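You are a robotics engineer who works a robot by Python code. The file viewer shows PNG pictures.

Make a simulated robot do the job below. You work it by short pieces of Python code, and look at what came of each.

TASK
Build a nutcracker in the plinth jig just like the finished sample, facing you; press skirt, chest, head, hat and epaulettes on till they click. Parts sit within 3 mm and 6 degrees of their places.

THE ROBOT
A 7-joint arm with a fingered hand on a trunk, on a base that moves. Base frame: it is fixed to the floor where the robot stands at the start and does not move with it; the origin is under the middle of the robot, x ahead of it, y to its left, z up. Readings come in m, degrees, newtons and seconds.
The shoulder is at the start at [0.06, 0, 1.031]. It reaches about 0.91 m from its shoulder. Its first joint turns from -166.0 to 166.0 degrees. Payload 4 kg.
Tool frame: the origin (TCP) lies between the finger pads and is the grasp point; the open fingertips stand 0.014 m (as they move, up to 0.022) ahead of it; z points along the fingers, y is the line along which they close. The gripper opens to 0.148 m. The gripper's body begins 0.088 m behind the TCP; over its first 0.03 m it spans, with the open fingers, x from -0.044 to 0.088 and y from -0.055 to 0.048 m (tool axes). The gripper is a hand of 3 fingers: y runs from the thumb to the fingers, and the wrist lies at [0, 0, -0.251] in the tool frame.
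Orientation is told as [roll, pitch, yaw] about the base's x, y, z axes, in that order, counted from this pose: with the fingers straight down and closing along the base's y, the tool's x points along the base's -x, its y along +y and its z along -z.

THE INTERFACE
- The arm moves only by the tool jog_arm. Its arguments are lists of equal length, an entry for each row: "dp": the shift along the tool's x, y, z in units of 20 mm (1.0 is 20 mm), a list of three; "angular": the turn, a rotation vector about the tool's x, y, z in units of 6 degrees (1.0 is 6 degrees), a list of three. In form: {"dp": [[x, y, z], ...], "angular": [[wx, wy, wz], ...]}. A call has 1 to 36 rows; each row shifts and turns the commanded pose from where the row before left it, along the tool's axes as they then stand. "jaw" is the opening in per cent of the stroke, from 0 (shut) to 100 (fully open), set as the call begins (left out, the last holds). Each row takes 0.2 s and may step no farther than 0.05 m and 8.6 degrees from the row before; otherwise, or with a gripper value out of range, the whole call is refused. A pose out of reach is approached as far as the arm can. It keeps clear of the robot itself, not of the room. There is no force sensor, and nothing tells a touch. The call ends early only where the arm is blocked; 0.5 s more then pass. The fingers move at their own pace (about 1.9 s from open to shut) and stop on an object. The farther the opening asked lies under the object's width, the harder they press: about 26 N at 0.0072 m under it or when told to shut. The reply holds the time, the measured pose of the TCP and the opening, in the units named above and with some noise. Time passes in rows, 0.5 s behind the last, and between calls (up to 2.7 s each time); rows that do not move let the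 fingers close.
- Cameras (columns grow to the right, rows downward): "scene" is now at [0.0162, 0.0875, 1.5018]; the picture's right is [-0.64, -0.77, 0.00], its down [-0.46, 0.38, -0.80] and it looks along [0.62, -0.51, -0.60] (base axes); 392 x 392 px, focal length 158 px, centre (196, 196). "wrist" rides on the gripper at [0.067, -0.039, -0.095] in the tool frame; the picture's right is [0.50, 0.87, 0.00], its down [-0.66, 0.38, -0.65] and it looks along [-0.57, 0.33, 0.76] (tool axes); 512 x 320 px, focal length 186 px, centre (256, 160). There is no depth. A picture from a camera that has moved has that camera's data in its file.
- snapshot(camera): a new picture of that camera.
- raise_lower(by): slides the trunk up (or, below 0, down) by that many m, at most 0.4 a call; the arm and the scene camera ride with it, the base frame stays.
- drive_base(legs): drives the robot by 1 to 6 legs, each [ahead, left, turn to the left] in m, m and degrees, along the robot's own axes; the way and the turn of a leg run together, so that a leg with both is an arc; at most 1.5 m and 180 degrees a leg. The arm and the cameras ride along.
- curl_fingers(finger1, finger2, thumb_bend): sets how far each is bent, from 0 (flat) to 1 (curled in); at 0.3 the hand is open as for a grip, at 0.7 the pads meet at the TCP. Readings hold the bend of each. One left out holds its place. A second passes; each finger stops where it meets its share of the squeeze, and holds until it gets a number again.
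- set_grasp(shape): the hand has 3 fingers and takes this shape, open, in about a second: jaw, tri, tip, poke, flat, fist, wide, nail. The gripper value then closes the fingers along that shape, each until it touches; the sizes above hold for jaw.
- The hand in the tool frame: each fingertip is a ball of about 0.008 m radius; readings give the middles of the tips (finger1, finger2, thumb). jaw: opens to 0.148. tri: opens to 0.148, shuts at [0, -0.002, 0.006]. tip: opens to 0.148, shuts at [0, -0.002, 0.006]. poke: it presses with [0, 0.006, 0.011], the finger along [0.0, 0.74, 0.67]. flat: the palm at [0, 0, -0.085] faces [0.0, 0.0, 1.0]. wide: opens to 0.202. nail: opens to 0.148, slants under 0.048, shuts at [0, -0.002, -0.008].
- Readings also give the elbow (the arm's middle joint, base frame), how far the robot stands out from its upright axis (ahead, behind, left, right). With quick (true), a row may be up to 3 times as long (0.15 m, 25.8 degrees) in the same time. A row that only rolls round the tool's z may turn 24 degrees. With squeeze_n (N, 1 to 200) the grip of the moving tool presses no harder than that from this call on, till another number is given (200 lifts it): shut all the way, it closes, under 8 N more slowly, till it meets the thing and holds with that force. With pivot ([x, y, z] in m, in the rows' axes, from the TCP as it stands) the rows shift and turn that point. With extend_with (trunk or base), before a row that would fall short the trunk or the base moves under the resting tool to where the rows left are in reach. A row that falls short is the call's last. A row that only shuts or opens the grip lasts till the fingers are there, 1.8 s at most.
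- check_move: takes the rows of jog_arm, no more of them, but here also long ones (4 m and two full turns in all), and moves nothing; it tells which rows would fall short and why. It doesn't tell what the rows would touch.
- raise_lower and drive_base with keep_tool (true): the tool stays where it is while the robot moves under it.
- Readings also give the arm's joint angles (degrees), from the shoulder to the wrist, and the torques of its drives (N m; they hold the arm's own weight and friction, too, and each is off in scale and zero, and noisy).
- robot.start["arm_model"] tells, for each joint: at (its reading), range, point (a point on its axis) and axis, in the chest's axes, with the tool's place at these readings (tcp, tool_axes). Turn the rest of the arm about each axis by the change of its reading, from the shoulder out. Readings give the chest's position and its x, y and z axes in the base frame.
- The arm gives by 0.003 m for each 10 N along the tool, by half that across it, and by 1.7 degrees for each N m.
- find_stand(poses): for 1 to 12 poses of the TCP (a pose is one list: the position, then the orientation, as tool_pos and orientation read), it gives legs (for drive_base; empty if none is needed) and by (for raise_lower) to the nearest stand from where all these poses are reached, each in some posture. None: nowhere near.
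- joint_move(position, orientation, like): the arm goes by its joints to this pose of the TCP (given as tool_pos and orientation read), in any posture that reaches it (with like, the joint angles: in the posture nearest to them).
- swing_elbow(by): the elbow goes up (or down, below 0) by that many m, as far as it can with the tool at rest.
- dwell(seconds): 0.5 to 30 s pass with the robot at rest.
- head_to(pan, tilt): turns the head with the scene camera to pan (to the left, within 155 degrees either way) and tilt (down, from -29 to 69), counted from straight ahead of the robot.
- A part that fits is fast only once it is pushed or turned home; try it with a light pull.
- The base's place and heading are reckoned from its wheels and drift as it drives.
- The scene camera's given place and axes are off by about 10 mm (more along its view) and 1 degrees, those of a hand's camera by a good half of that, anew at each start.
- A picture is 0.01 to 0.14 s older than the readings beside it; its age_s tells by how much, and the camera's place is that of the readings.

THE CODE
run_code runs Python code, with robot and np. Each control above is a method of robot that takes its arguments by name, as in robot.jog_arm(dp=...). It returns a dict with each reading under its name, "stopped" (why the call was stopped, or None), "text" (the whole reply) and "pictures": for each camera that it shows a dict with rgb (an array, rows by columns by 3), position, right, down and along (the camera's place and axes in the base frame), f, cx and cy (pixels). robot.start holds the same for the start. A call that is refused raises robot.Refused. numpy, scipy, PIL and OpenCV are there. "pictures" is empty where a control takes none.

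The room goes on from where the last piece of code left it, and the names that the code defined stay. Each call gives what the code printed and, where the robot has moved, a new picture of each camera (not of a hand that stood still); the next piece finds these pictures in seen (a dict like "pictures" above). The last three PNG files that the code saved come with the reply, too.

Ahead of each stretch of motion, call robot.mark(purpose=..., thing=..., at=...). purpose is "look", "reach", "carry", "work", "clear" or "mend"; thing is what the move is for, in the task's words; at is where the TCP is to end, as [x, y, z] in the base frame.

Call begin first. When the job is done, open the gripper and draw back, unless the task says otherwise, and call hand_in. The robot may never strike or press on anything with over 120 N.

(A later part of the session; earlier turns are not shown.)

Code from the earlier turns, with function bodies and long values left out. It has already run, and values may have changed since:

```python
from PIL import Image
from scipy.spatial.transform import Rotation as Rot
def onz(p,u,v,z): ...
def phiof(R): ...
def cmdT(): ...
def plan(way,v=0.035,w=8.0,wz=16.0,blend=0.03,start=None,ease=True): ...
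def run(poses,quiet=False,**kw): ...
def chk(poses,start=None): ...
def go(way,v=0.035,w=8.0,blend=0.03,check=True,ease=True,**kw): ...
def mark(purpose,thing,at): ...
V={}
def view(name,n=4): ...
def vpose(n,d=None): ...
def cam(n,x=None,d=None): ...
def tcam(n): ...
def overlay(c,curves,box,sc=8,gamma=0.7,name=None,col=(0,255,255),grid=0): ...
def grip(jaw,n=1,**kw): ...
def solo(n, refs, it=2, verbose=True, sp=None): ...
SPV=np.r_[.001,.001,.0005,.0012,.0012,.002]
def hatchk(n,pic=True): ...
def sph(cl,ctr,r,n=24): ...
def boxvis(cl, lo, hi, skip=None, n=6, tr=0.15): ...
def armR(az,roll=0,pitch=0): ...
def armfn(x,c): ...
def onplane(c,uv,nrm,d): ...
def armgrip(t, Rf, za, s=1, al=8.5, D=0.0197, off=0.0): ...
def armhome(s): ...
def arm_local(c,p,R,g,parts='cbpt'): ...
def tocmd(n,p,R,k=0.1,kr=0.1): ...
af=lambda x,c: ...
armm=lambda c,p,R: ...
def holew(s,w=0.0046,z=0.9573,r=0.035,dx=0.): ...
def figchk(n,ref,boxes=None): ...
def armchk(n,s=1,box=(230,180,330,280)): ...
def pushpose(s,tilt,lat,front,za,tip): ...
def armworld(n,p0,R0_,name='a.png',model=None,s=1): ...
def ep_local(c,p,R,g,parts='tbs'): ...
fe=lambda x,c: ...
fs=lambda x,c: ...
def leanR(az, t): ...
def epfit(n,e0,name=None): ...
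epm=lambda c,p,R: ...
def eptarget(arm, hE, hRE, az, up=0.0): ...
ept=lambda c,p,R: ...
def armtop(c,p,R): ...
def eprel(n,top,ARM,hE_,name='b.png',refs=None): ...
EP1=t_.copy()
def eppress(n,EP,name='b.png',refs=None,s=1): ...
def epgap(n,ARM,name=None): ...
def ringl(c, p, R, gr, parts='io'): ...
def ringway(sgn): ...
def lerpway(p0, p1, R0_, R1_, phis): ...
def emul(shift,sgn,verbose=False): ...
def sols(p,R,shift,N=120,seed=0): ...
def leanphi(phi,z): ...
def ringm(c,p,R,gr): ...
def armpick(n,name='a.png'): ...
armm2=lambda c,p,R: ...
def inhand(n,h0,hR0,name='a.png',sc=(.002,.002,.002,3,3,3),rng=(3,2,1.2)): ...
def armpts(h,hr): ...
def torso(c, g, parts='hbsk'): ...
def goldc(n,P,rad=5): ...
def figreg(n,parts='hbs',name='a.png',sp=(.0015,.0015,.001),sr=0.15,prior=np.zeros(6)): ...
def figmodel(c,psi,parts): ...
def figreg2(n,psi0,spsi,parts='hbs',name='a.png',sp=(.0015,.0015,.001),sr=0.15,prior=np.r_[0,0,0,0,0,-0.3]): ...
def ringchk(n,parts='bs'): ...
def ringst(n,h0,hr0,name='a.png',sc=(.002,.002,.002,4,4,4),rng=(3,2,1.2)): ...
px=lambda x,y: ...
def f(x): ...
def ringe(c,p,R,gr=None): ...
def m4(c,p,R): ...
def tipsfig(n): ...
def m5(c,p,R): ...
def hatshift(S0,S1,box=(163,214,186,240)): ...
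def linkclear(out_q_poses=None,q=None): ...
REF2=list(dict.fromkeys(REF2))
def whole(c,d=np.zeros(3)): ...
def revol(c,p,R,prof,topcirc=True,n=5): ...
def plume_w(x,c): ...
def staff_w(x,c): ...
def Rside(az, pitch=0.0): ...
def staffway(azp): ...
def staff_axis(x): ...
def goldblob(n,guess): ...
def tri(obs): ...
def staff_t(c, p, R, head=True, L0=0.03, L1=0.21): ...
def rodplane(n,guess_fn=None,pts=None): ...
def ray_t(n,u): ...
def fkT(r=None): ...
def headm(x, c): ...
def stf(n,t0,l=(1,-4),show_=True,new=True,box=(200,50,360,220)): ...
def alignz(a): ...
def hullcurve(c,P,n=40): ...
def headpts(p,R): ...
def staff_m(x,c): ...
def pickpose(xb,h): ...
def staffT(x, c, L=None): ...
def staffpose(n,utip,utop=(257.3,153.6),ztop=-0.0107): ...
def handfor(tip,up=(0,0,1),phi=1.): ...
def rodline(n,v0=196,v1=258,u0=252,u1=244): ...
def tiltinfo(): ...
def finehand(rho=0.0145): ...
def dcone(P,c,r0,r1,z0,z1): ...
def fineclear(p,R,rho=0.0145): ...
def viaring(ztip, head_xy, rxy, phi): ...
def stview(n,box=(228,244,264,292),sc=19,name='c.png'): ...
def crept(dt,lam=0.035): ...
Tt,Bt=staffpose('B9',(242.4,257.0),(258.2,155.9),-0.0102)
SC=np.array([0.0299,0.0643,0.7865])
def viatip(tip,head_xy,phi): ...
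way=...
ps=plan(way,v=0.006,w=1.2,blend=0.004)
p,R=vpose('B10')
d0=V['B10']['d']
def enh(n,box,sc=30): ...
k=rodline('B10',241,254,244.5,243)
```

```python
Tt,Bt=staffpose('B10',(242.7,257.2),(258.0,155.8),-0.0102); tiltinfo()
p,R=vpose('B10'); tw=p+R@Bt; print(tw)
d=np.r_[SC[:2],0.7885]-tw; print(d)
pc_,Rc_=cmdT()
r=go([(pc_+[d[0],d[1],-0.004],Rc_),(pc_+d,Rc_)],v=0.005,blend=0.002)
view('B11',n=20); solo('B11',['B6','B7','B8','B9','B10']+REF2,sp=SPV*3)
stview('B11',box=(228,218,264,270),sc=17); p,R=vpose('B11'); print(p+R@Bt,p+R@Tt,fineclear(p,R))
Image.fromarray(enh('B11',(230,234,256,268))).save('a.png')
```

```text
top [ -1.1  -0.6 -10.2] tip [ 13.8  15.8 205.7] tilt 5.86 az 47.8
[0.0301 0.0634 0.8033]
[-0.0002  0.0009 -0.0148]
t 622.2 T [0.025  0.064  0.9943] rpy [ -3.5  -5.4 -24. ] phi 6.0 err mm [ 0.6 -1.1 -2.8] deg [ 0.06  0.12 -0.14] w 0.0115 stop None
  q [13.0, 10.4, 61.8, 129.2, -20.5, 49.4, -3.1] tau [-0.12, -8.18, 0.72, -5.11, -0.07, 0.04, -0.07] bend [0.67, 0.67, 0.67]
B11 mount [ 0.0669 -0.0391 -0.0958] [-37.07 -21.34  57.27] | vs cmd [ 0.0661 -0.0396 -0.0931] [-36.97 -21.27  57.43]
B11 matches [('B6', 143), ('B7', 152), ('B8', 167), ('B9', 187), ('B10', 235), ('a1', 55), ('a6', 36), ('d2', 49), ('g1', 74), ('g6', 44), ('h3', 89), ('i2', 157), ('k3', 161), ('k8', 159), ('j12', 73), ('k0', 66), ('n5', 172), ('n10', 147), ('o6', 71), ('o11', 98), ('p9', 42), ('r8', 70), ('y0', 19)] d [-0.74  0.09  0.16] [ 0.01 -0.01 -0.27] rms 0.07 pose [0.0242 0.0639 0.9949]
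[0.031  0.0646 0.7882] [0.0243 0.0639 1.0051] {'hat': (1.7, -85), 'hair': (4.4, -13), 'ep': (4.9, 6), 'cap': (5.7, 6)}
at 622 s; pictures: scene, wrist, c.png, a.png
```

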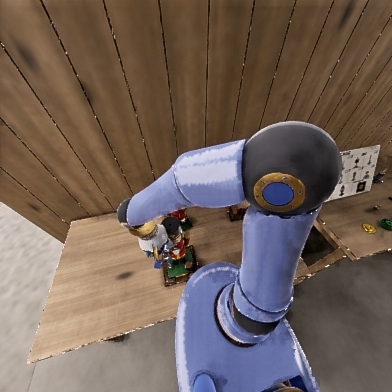

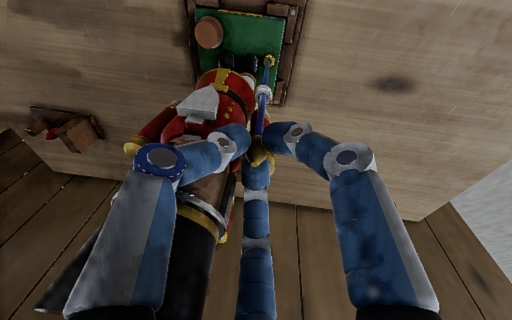

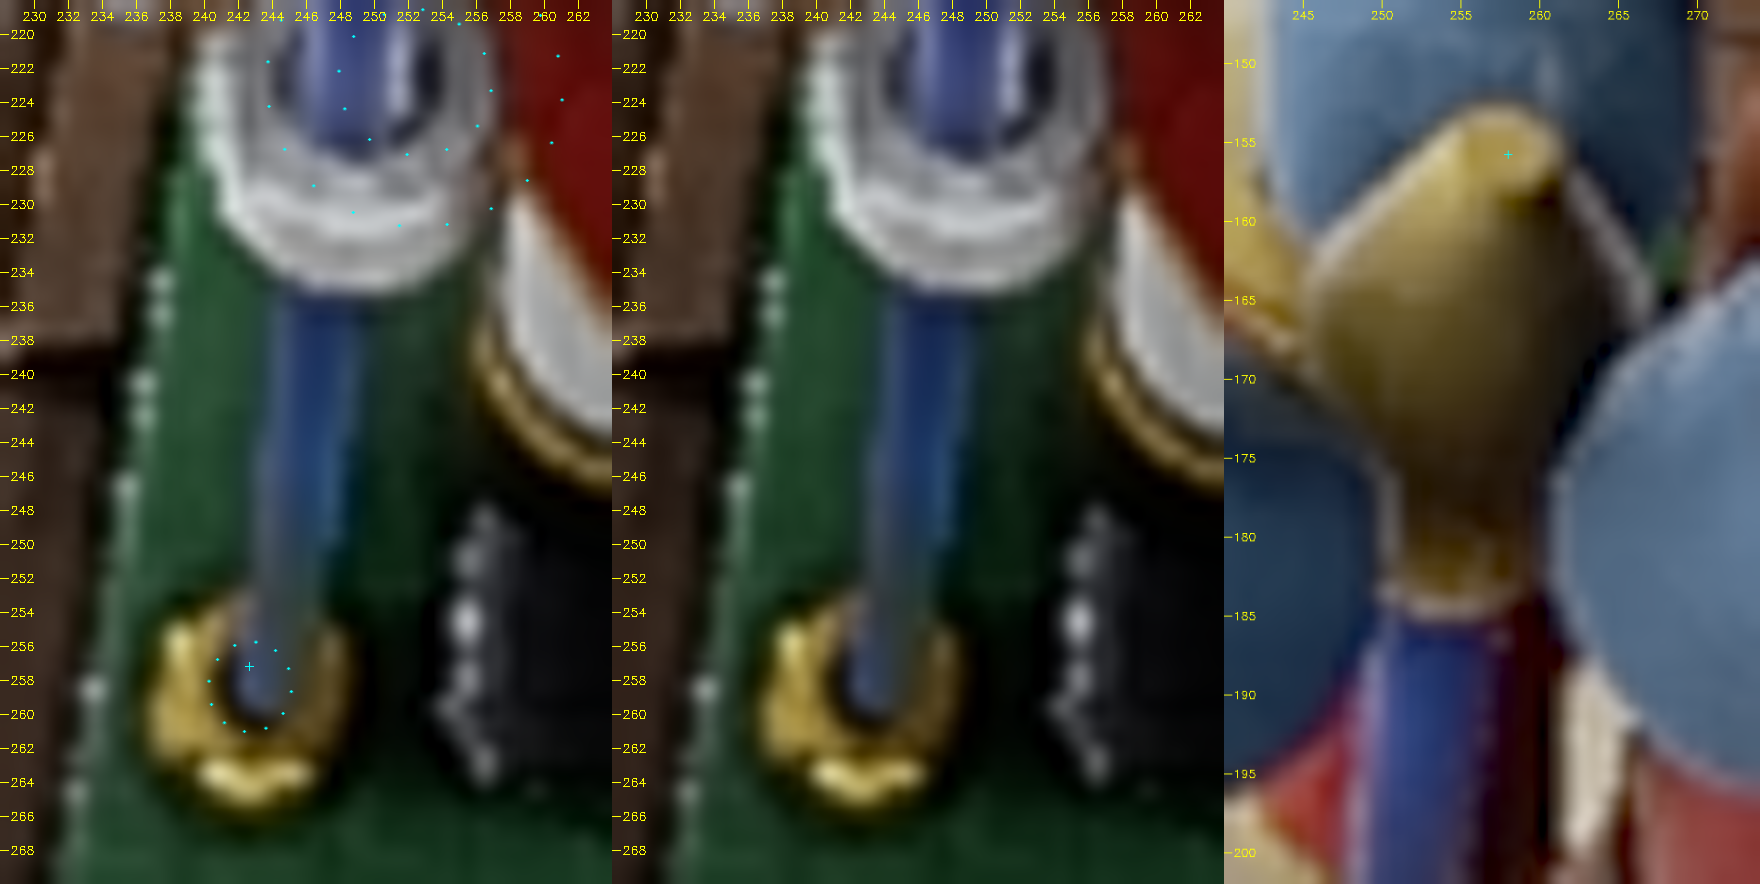

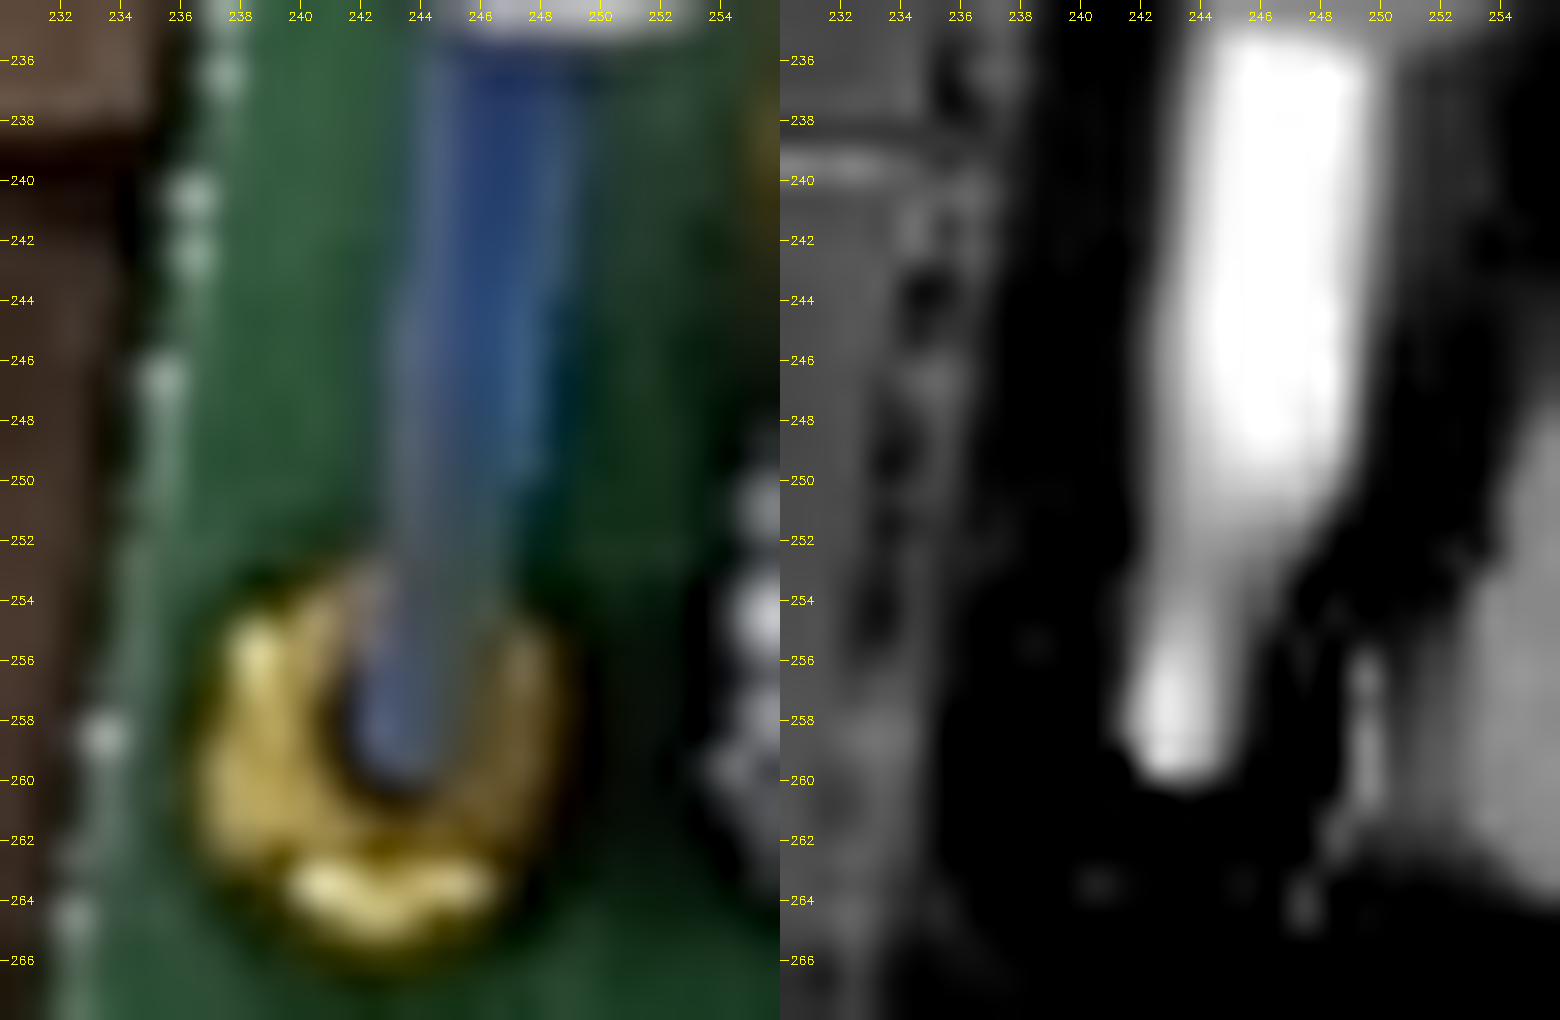

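```python
Tt,Bt=staffpose('B11',(243.6,258.2),(257.8,155.7),-0.0102); tiltinfo()
pc_,Rc_=cmdT()
r=run([(pc_+[-0.0001,0.0015,-0.0003],Rc_),(pc_+[-0.0001,0.0016,-0.0012],Rc_),(pc_+[-0.0001,0.0016,-0.0026],Rc_)])
view('B12',n=20); solo('B12',['B6','B7','B8','B9','B10','B11']+REF2,sp=SPV*3)
stview('B12',box=(228,218,264,270),sc=17); p,R=vpose('B12'); print(p+R@Bt,p+R@Tt,fineclear(p,R))
Image.fromarray(enh('B12',(230,234,256,268))).save('a.png')
```

```text
top [ -1.1  -0.4 -10.2] tip [ 14.3  14.  205.8] tilt 5.57 az 43.2
t 623.1 T [0.0242 0.0649 0.9924] rpy [ -3.5  -5.4 -23.9] phi 6.1 err mm [-0.1 -1.8 -2.1] deg [ 0.06  0.12 -0.04] w 0.0115 stop None
  q [12.2, 11.0, 61.5, 129.3, -21.3, 49.1, -2.2] tau [-0.13, -7.72, 0.69, -5.1, -0.05, 0.08, -0.03] bend [0.67, 0.67, 0.67]
B12 mount [ 0.0677 -0.0387 -0.094 ] [-37.15 -21.33  57.33] | vs cmd [ 0.0671 -0.0402 -0.0919] [-37.08 -21.23  57.4 ]
B12 matches [('B6', 141), ('B7', 151), ('B8', 168), ('B9', 185), ('B10', 230), ('B11', 248), ('a1', 57), ('a6', 37), ('d2', 48), ('g1', 76), ('g6', 44), ('h3', 92), ('i2', 160), ('k3', 162), ('k8', 162), ('j12', 76), ('k0', 65), ('n5', 168), ('n10', 150), ('o6', 69), ('o11', 95), ('p9', 42), ('r8', 74), ('y0', 20)] d [-0.15  0.33  0.73] [-0.03 -0.05 -0.26] rms 0.07 pose [0.0238 0.0654 0.9926]
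[0.0296 0.0645 0.786 ] [0.024  0.0655 1.0029] {'hat': (-0.3, -85), 'hair': (5.4, -14), 'ep': (3.2, 6), 'cap': (4.9, 6)}
at 623 s; pictures: scene, wrist, c.png, a.png
```

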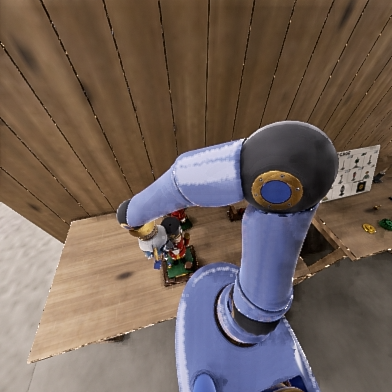

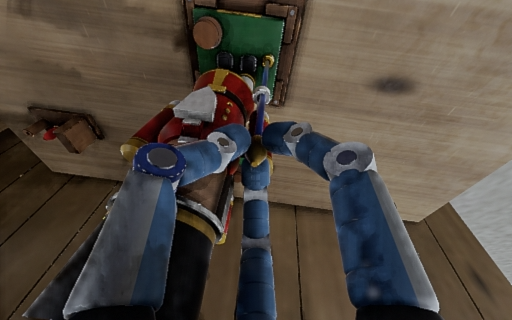

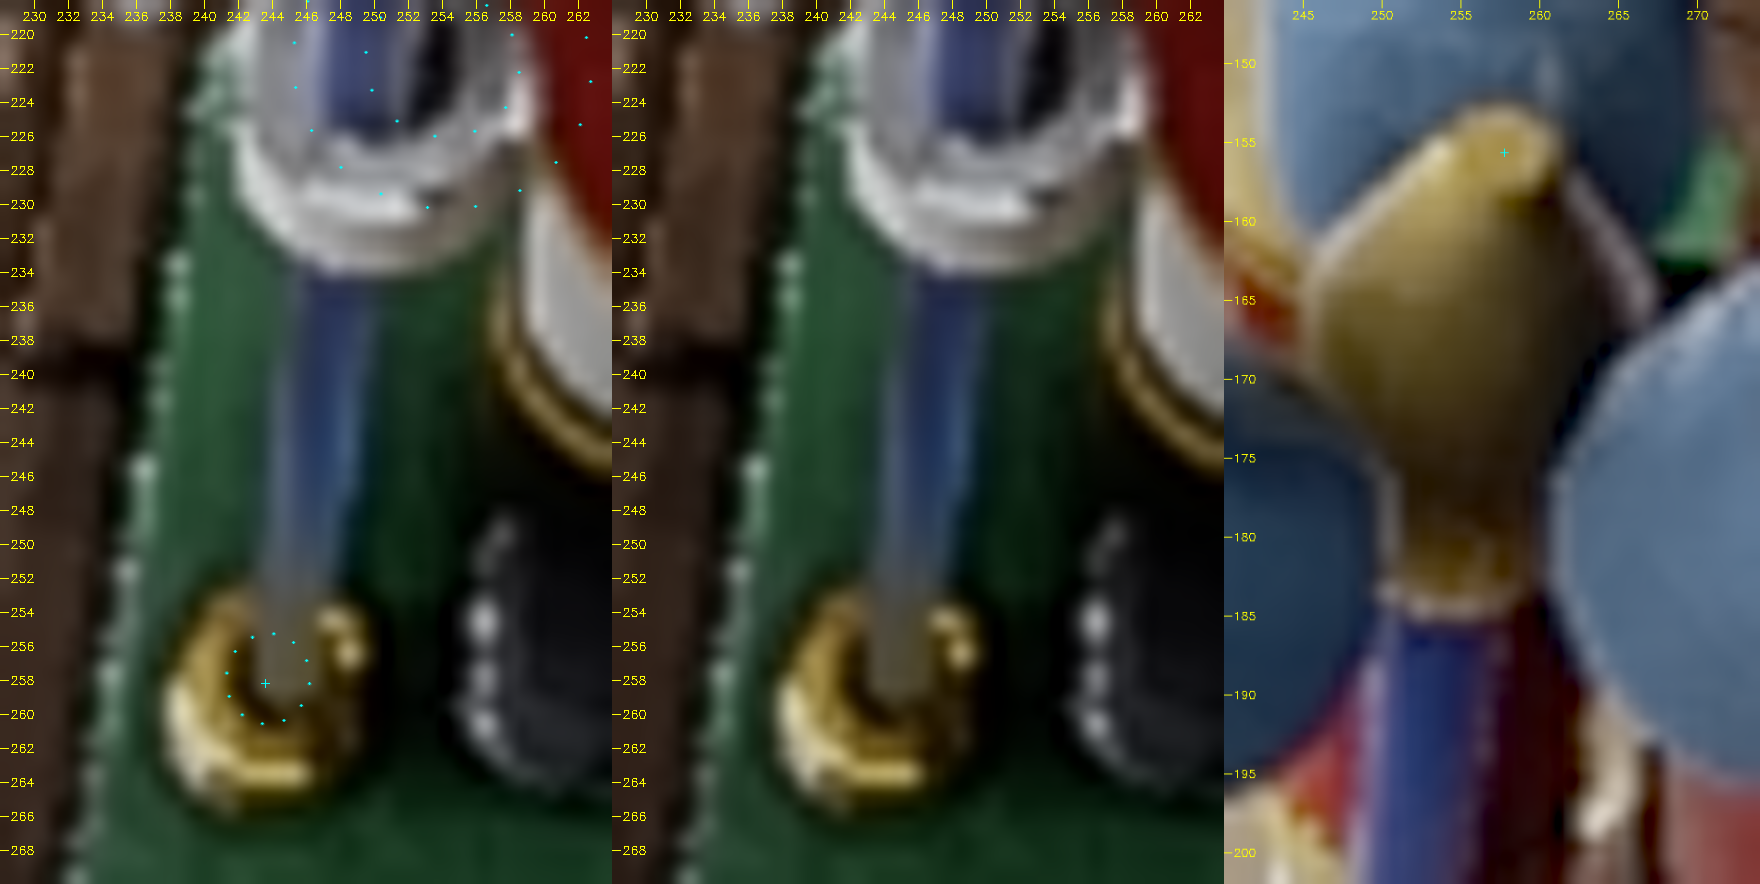

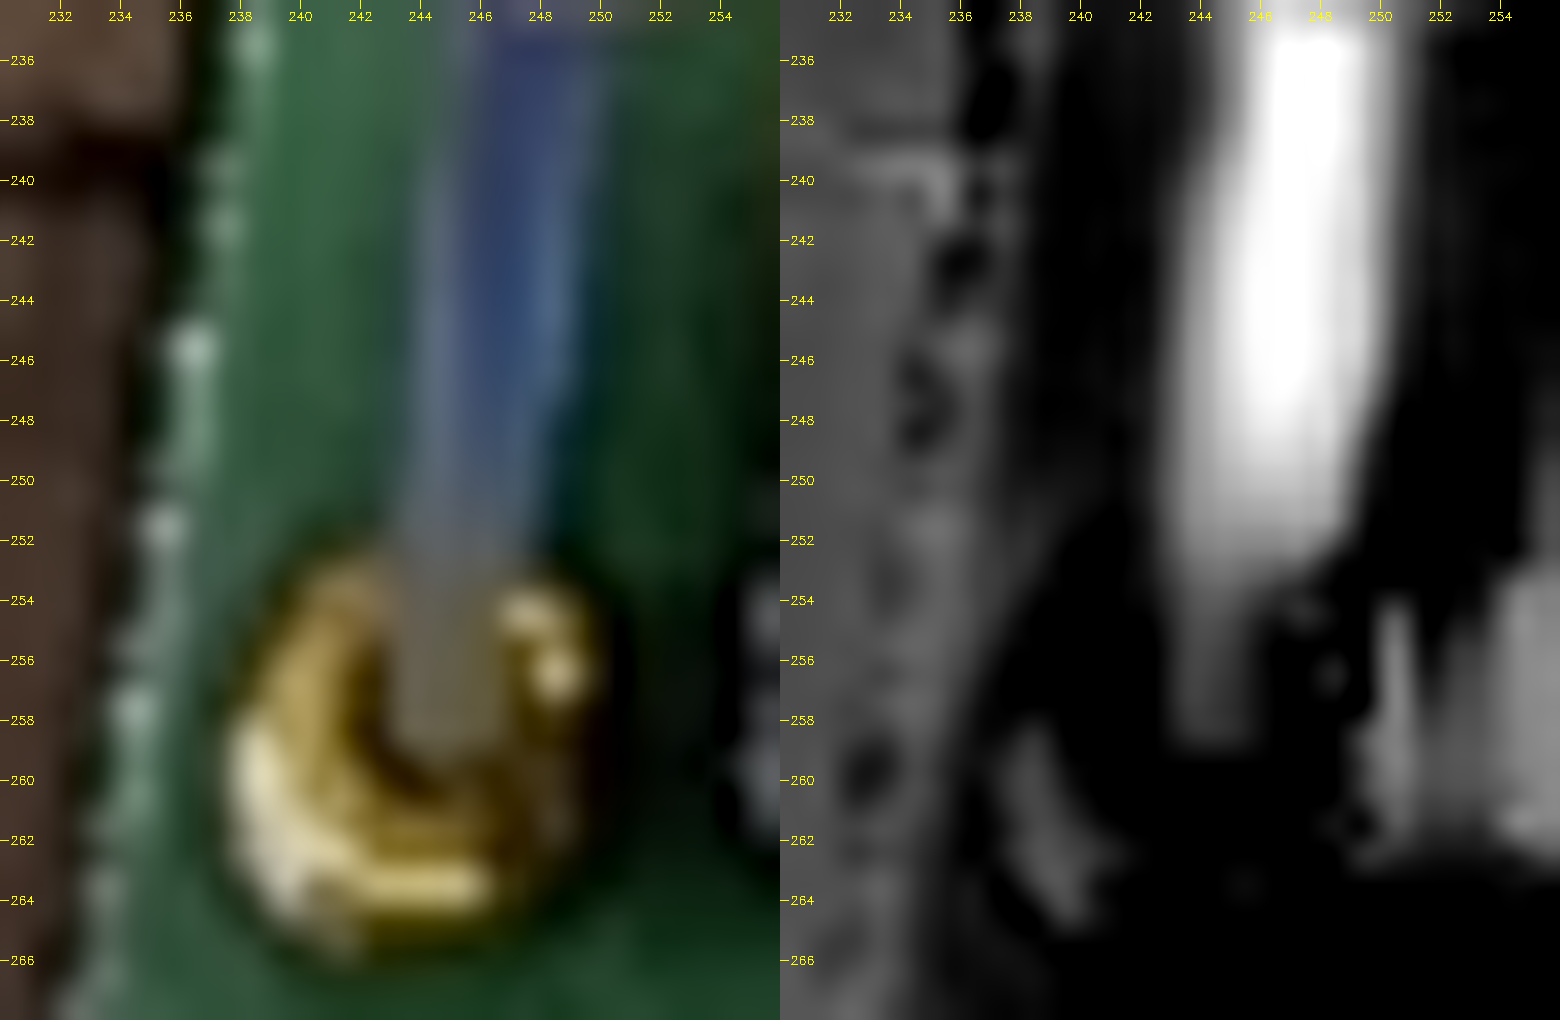

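```python
Tt,Bt=staffpose('B12',(244.8,257.6),(257.7,155.6),-0.0102); tiltinfo()
p,R=vpose('B12'); c=cam('B12'); tw=p+R@Bt; print(tw,onz(c,243.8,257.9,0.7865))
pt,Rt=viatip([0.0298,0.0648,tw[2]],(0.024,0.0636),6); print(pt-p,np.degrees(Rot.from_matrix(Rt@R.T).as_rotvec()),fineclear(pt,Rt))
r=go([tocmd('B12',pt,Rt,k=0,kr=0)],v=0.003,w=1.0,ease=False)
view('B13',n=20); solo('B13',['B6','B7','B8','B9','B10','B11','B12']+REF2,sp=SPV*3)
stview('B13',box=(228,218,264,270),sc=17); p,R=vpose('B13'); print(p+R@Bt,p+R@Tt,fineclear(p,R))
Image.fromarray(enh('B13',(230,234,256,268))).save('a.png')
```

```text
top [ -1.1  -0.4 -10.2] tip [ 12.7  12.9 206. ] tilt 5.06 az 43.8
[0.0306 0.0629 0.786 ] [0.0299 0.0643 0.7865]
[-0.0005 -0.0019  0.    ] [1.0472 0.086  0.1692] {'hat': (-1.0, -85), 'hair': (4.5, -13), 'ep': (3.5, 6), 'cap': (5.5, 6)}
t 623.8 T [0.0235 0.0635 0.9912] rpy [ -2.6  -5.  -23.5] phi 6.5 err mm [-0.2 -1.3 -3.3] deg [-0.01  0.03  0.27] w 0.0115 stop None
  q [13.8, 10.1, 62.2, 130.0, -19.7, 47.9, -4.4] tau [0.05, -7.78, 0.78, -5.07, 0.02, 0.06, -0.06] bend [0.67, 0.67, 0.67]
B13 mount [ 0.0671 -0.0376 -0.0955] [-36.93 -21.25  57.33] | vs cmd [ 0.0669 -0.039  -0.0921] [-36.96 -21.14  57.07]
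B13 matches [('B6', 142), ('B7', 149), ('B8', 164), ('B9', 190), ('B10', 228), ('B11', 245), ('B12', 245), ('a1', 56), ('a6', 40), ('d2', 52), ('g1', 76), ('g6', 39), ('h3', 93), ('i2', 153), ('k3', 160), ('k8', 161), ('j12', 76), ('k0', 59), ('n5', 166), ('n10', 149), ('o6', 68), ('o11', 96), ('p9', 44), ('r8', 74), ('y0', 21)] d [-0.81  0.58  0.91] [-0.05  0.02 -0.27] rms 0.07 pose [0.0229 0.0647 0.9923]
[0.0291 0.0656 0.7856] [0.0232 0.0647 1.0025] {'hat': (-1.1, -85), 'hair': (5.5, -14), 'ep': (3.4, 6), 'cap': (5.6, 6)}
at 624 s; pictures: scene, wrist, c.png, a.png
```

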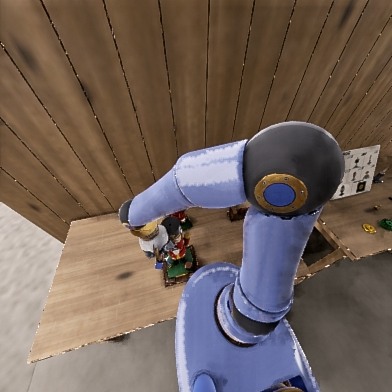

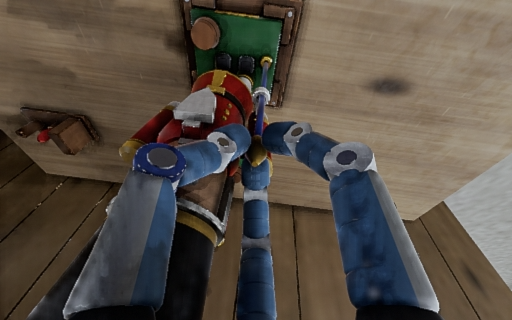

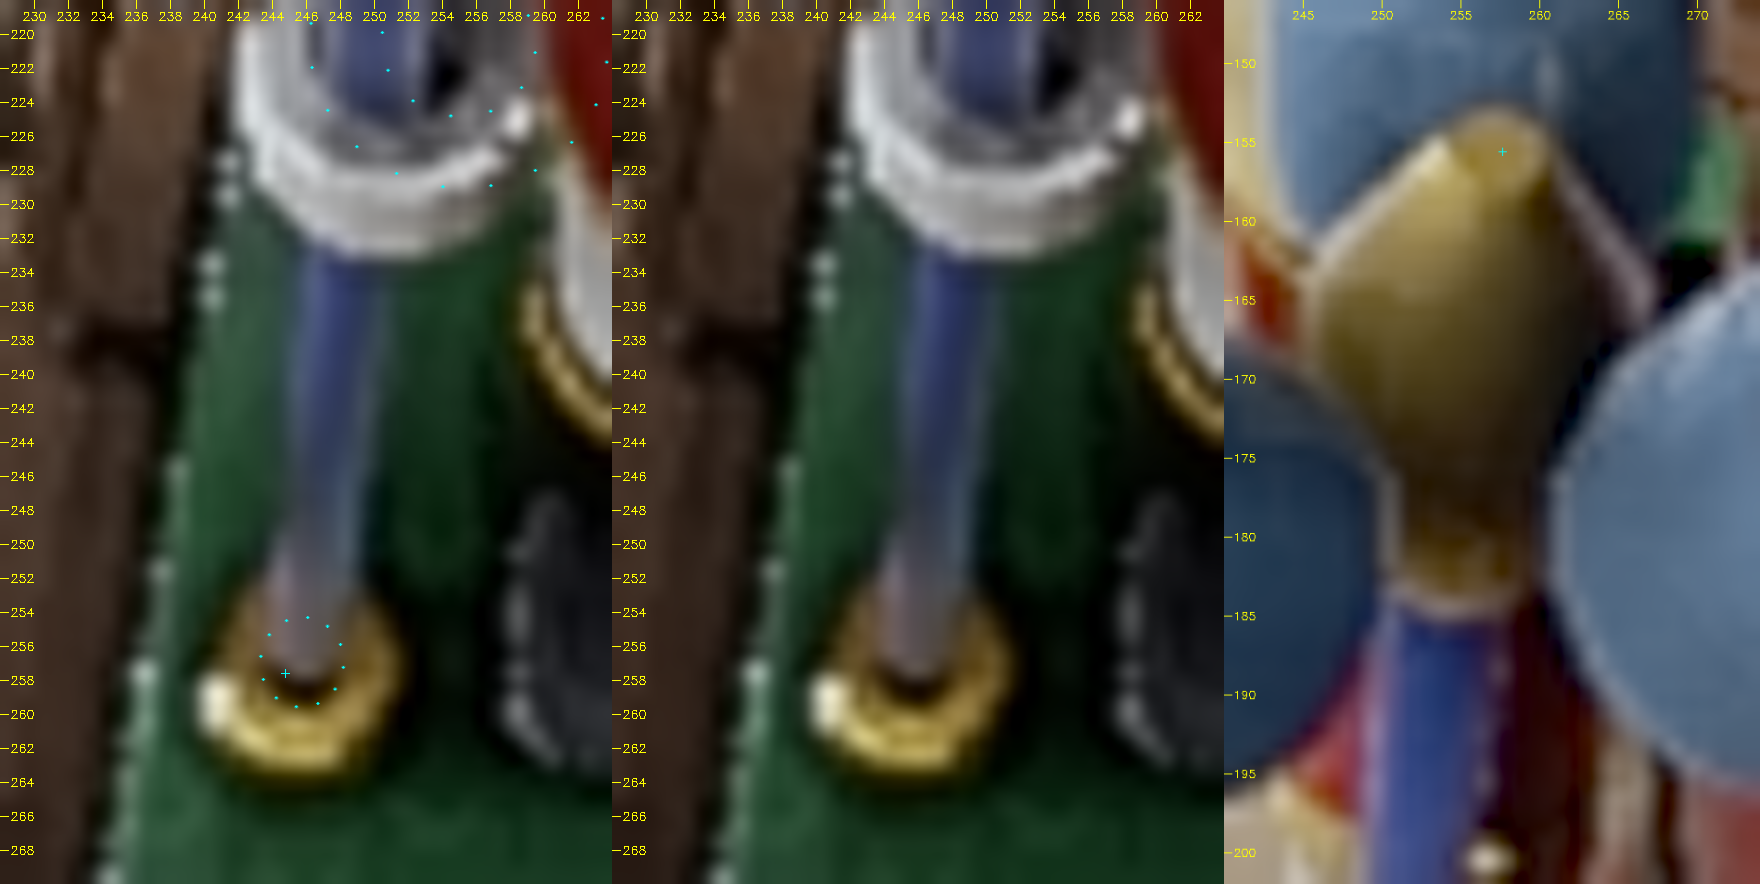

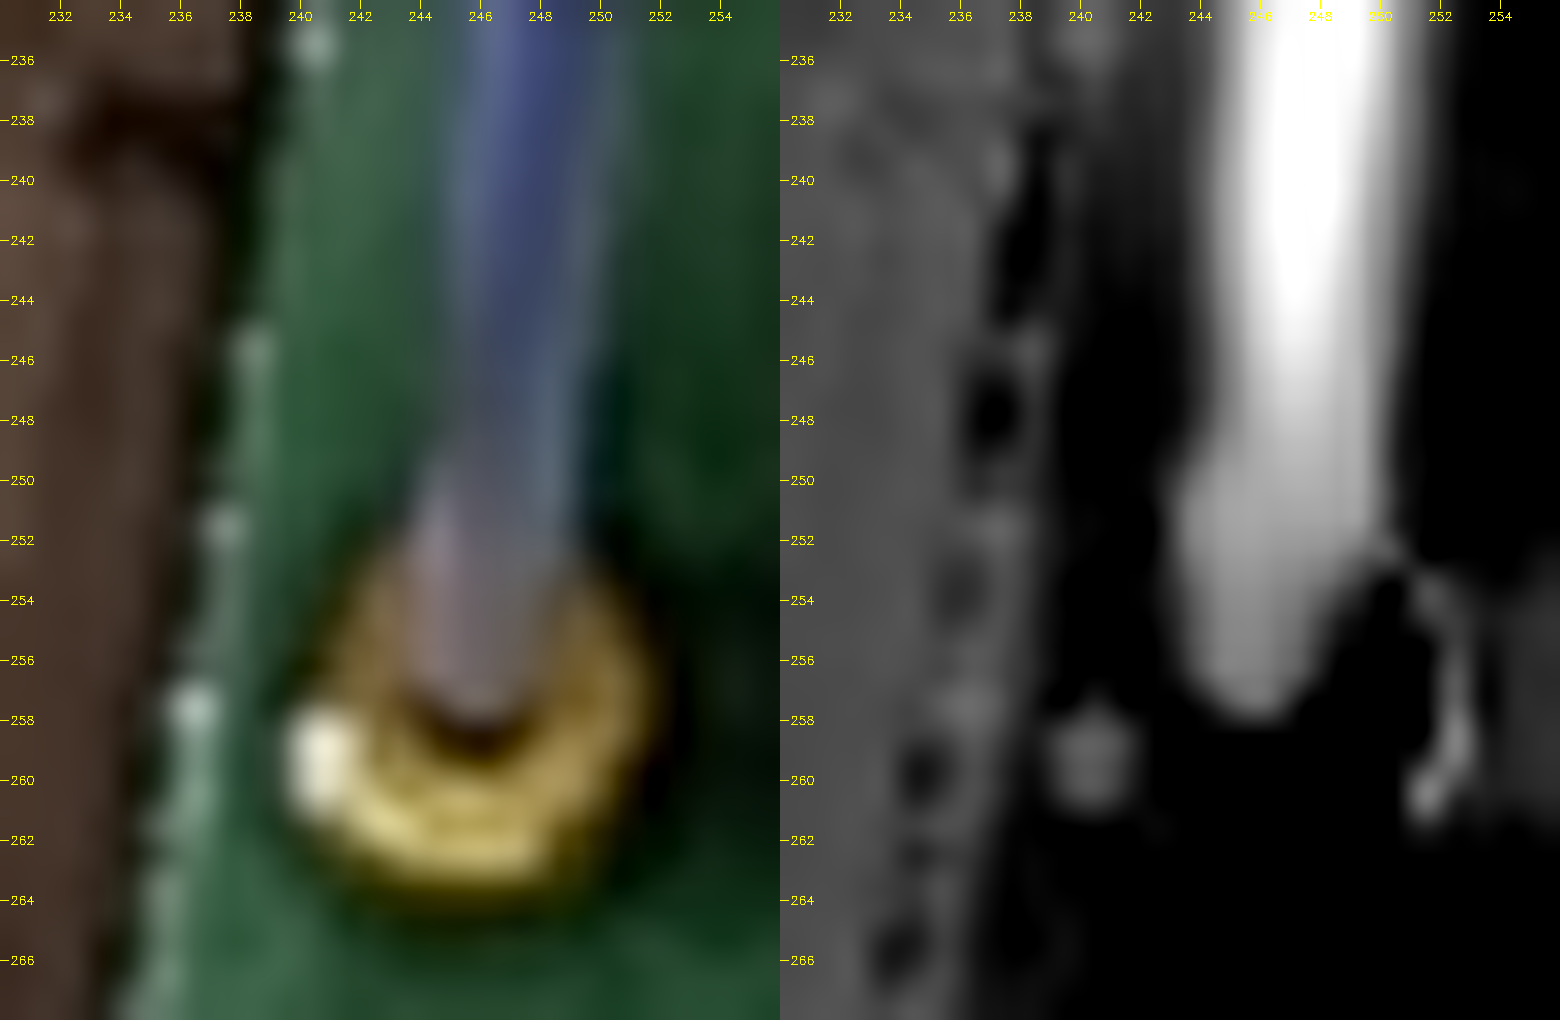

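```python
Tt,Bt=staffpose('B13',(245.9,256.1),(257.4,155.7),-0.0102); tiltinfo()
p,R=vpose('B13'); c=cam('B13'); tw=p+R@Bt; hw=p+R@Tt; print(tw,hw,onz(c,245.8,257.0,0.7865))
pt,Rt=viatip([0.0295,0.0645,tw[2]],(hw[0]+0.0018,hw[1]-0.0002),phiof(R)); print(pt-p,np.degrees(Rot.from_matrix(Rt@R.T).as_rotvec()),fineclear(pt,Rt))
dR=Rot.from_matrix(Rt@R.T).as_rotvec(); dR[2]=0; pc_,Rc_=cmdT()
r=go([(pc_+(pt-p),Rot.from_rotvec(dR).as_matrix()@Rc_)],v=0.003,w=1.0,ease=False)
view('B14',n=20); solo('B14',['B6','B7','B8','B9','B10','B11','B12']+REF2,sp=SPV*3)
stview('B14',box=(228,212,266,270),sc=15); p,R=vpose('B14'); print(p+R@Bt,p+R@Tt,fineclear(p,R))
Image.fromarray(enh('B14',(233,234,259,268))).save('a.png')
```

```text
top [ -1.   -0.2 -10.2] tip [ 10.1  12.6 206.1] tilt 4.48 az 49.1
[0.0313 0.0643 0.7857] [0.0231 0.0649 1.0025] [0.0298 0.0642 0.7865]
[ 0.0013 -0.0002  0.0001] [ 0.1092  0.8496 -0.0112] {'hat': (-1.5, -85), 'hair': (4.1, -14), 'ep': (2.6, 6), 'cap': (4.5, 6)}
t 624.5 T [0.0248 0.0624 0.9923] rpy [ -2.6  -4.1 -23.8] phi 6.2 err mm [-0.2 -2.2 -2.3] deg [ 0.24  0.01 -0.03] w 0.0114 stop None
  q [14.3, 10.8, 62.0, 129.4, -19.2, 48.4, -5.2] tau [-0.38, -7.87, 0.71, -5.43, -0.12, 0.21, -0.04] bend [0.67, 0.67, 0.67]
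B14 mount [ 0.067  -0.037  -0.0946] [-36.86 -21.37  57.33] | vs cmd [ 0.0663 -0.0393 -0.0921] [-37.   -21.18  57.45]
B14 matches [('B6', 145), ('B7', 153), ('B8', 162), ('B9', 186), ('B10', 225), ('B11', 237), ('B12', 239), ('a1', 54), ('a6', 37), ('d2', 49), ('g1', 77), ('g6', 41), ('h3', 89), ('i2', 154), ('k3', 154), ('k8', 159), ('j12', 75), ('k0', 62), ('n5', 159), ('n10', 144), ('o6', 66), ('o11', 94), ('p9', 43), ('r8', 71), ('y0', 22)] d [-0.19  0.54  0.29] [-0.11  0.06 -0.31] rms 0.07 pose [0.025  0.0637 0.9923]
[0.0303 0.0641 0.7856] [0.0253 0.0639 1.0025] {'hat': (-1.7, -85), 'hair': (3.1, -14), 'ep': (2.1, 6), 'cap': (3.7, 6)}
at 624 s; pictures: scene, wrist, c.png, a.png
```

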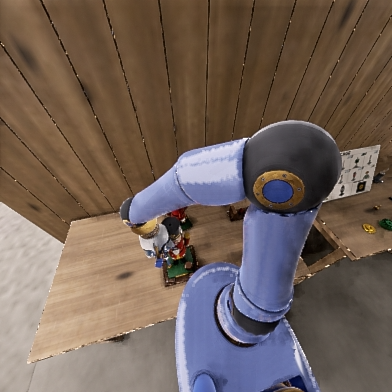

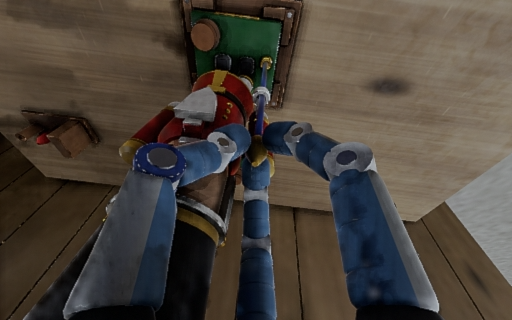

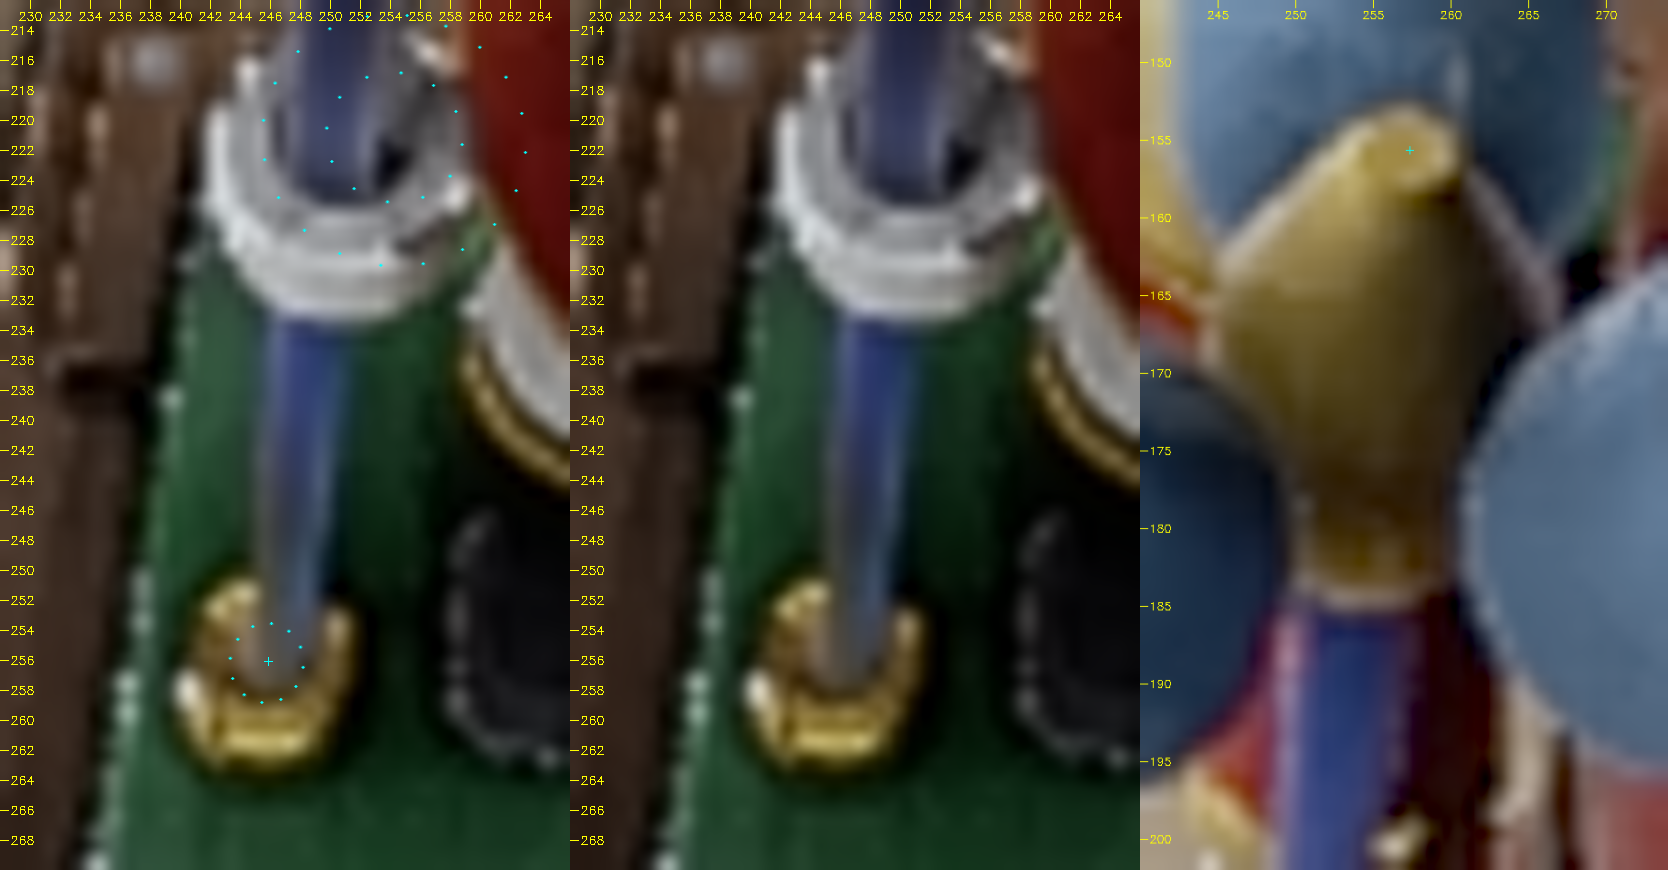

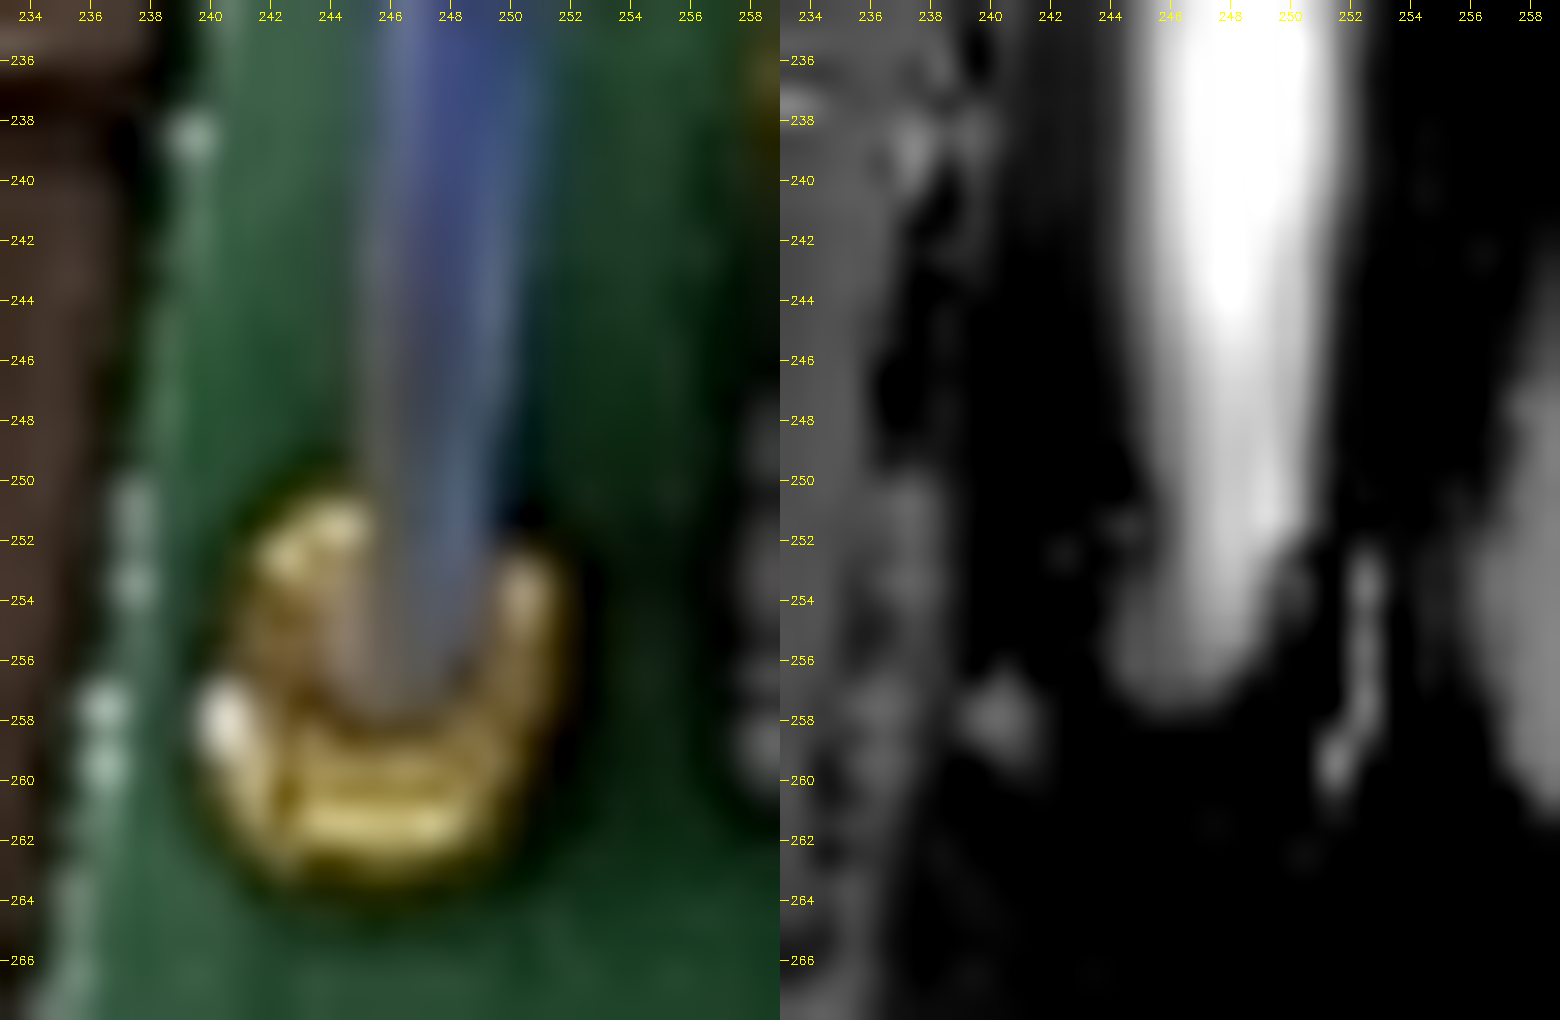

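```python
mark('clear','staff',[0.015,0.07,1.11])
r=grip(12.5,n=2)
view('B15',n=20); solo('B15',['B6','B7','B8','B9','B10','B11','B12']+REF2,sp=SPV*3)
stview('B15',box=(228,212,266,270),sc=15)
Image.fromarray(np.hstack([overlay(tcam(n),[],(215,130,305,280),6,gamma=0.7,grid=10) for n in ('B14','B15')])).save('a.png')
```

```text
t 625.6 T [0.0247 0.0625 0.9925] rpy [ -2.7  -4.2 -23.7] phi 6.3 err mm [-0.3 -2.1 -2.1] deg [ 0.11 -0.04  0.07] w 0.0182 stop None
  q [14.3, 10.7, 62.0, 129.4, -19.3, 48.4, -5.2] tau [-0.15, -7.66, 0.67, -5.35, -0.1, 0.13, -0.03] bend [0.65, 0.65, 0.65]
  tips [[0.0144, 0.0078, 0.0061], [-0.0151, 0.0079, 0.0057], [0.0, -0.0164, 0.0057]]
B15 mount [ 0.0669 -0.0371 -0.0945] [-36.92 -21.29  57.44] | vs cmd [ 0.0665 -0.0394 -0.0922] [-37.04 -21.21  57.42]
B15 matches [('B6', 143), ('B7', 150), ('B8', 158), ('B9', 179), ('B10', 219), ('B11', 234), ('B12', 235), ('a1', 51), ('a6', 37), ('d2', 49), ('g1', 71), ('g6', 36), ('h3', 90), ('i2', 155), ('k3', 157), ('k8', 162), ('j12', 76), ('k0', 54), ('n5', 157), ('n10', 150), ('o6', 62), ('o11', 91), ('p9', 43), ('r8', 73), ('y0', 22)] d [-0.23  0.58  0.31] [-0.05  0.06 -0.34] rms 0.07 pose [0.0248 0.0638 0.9925]
at 626 s; pictures: scene, wrist, c.png, a.png
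```

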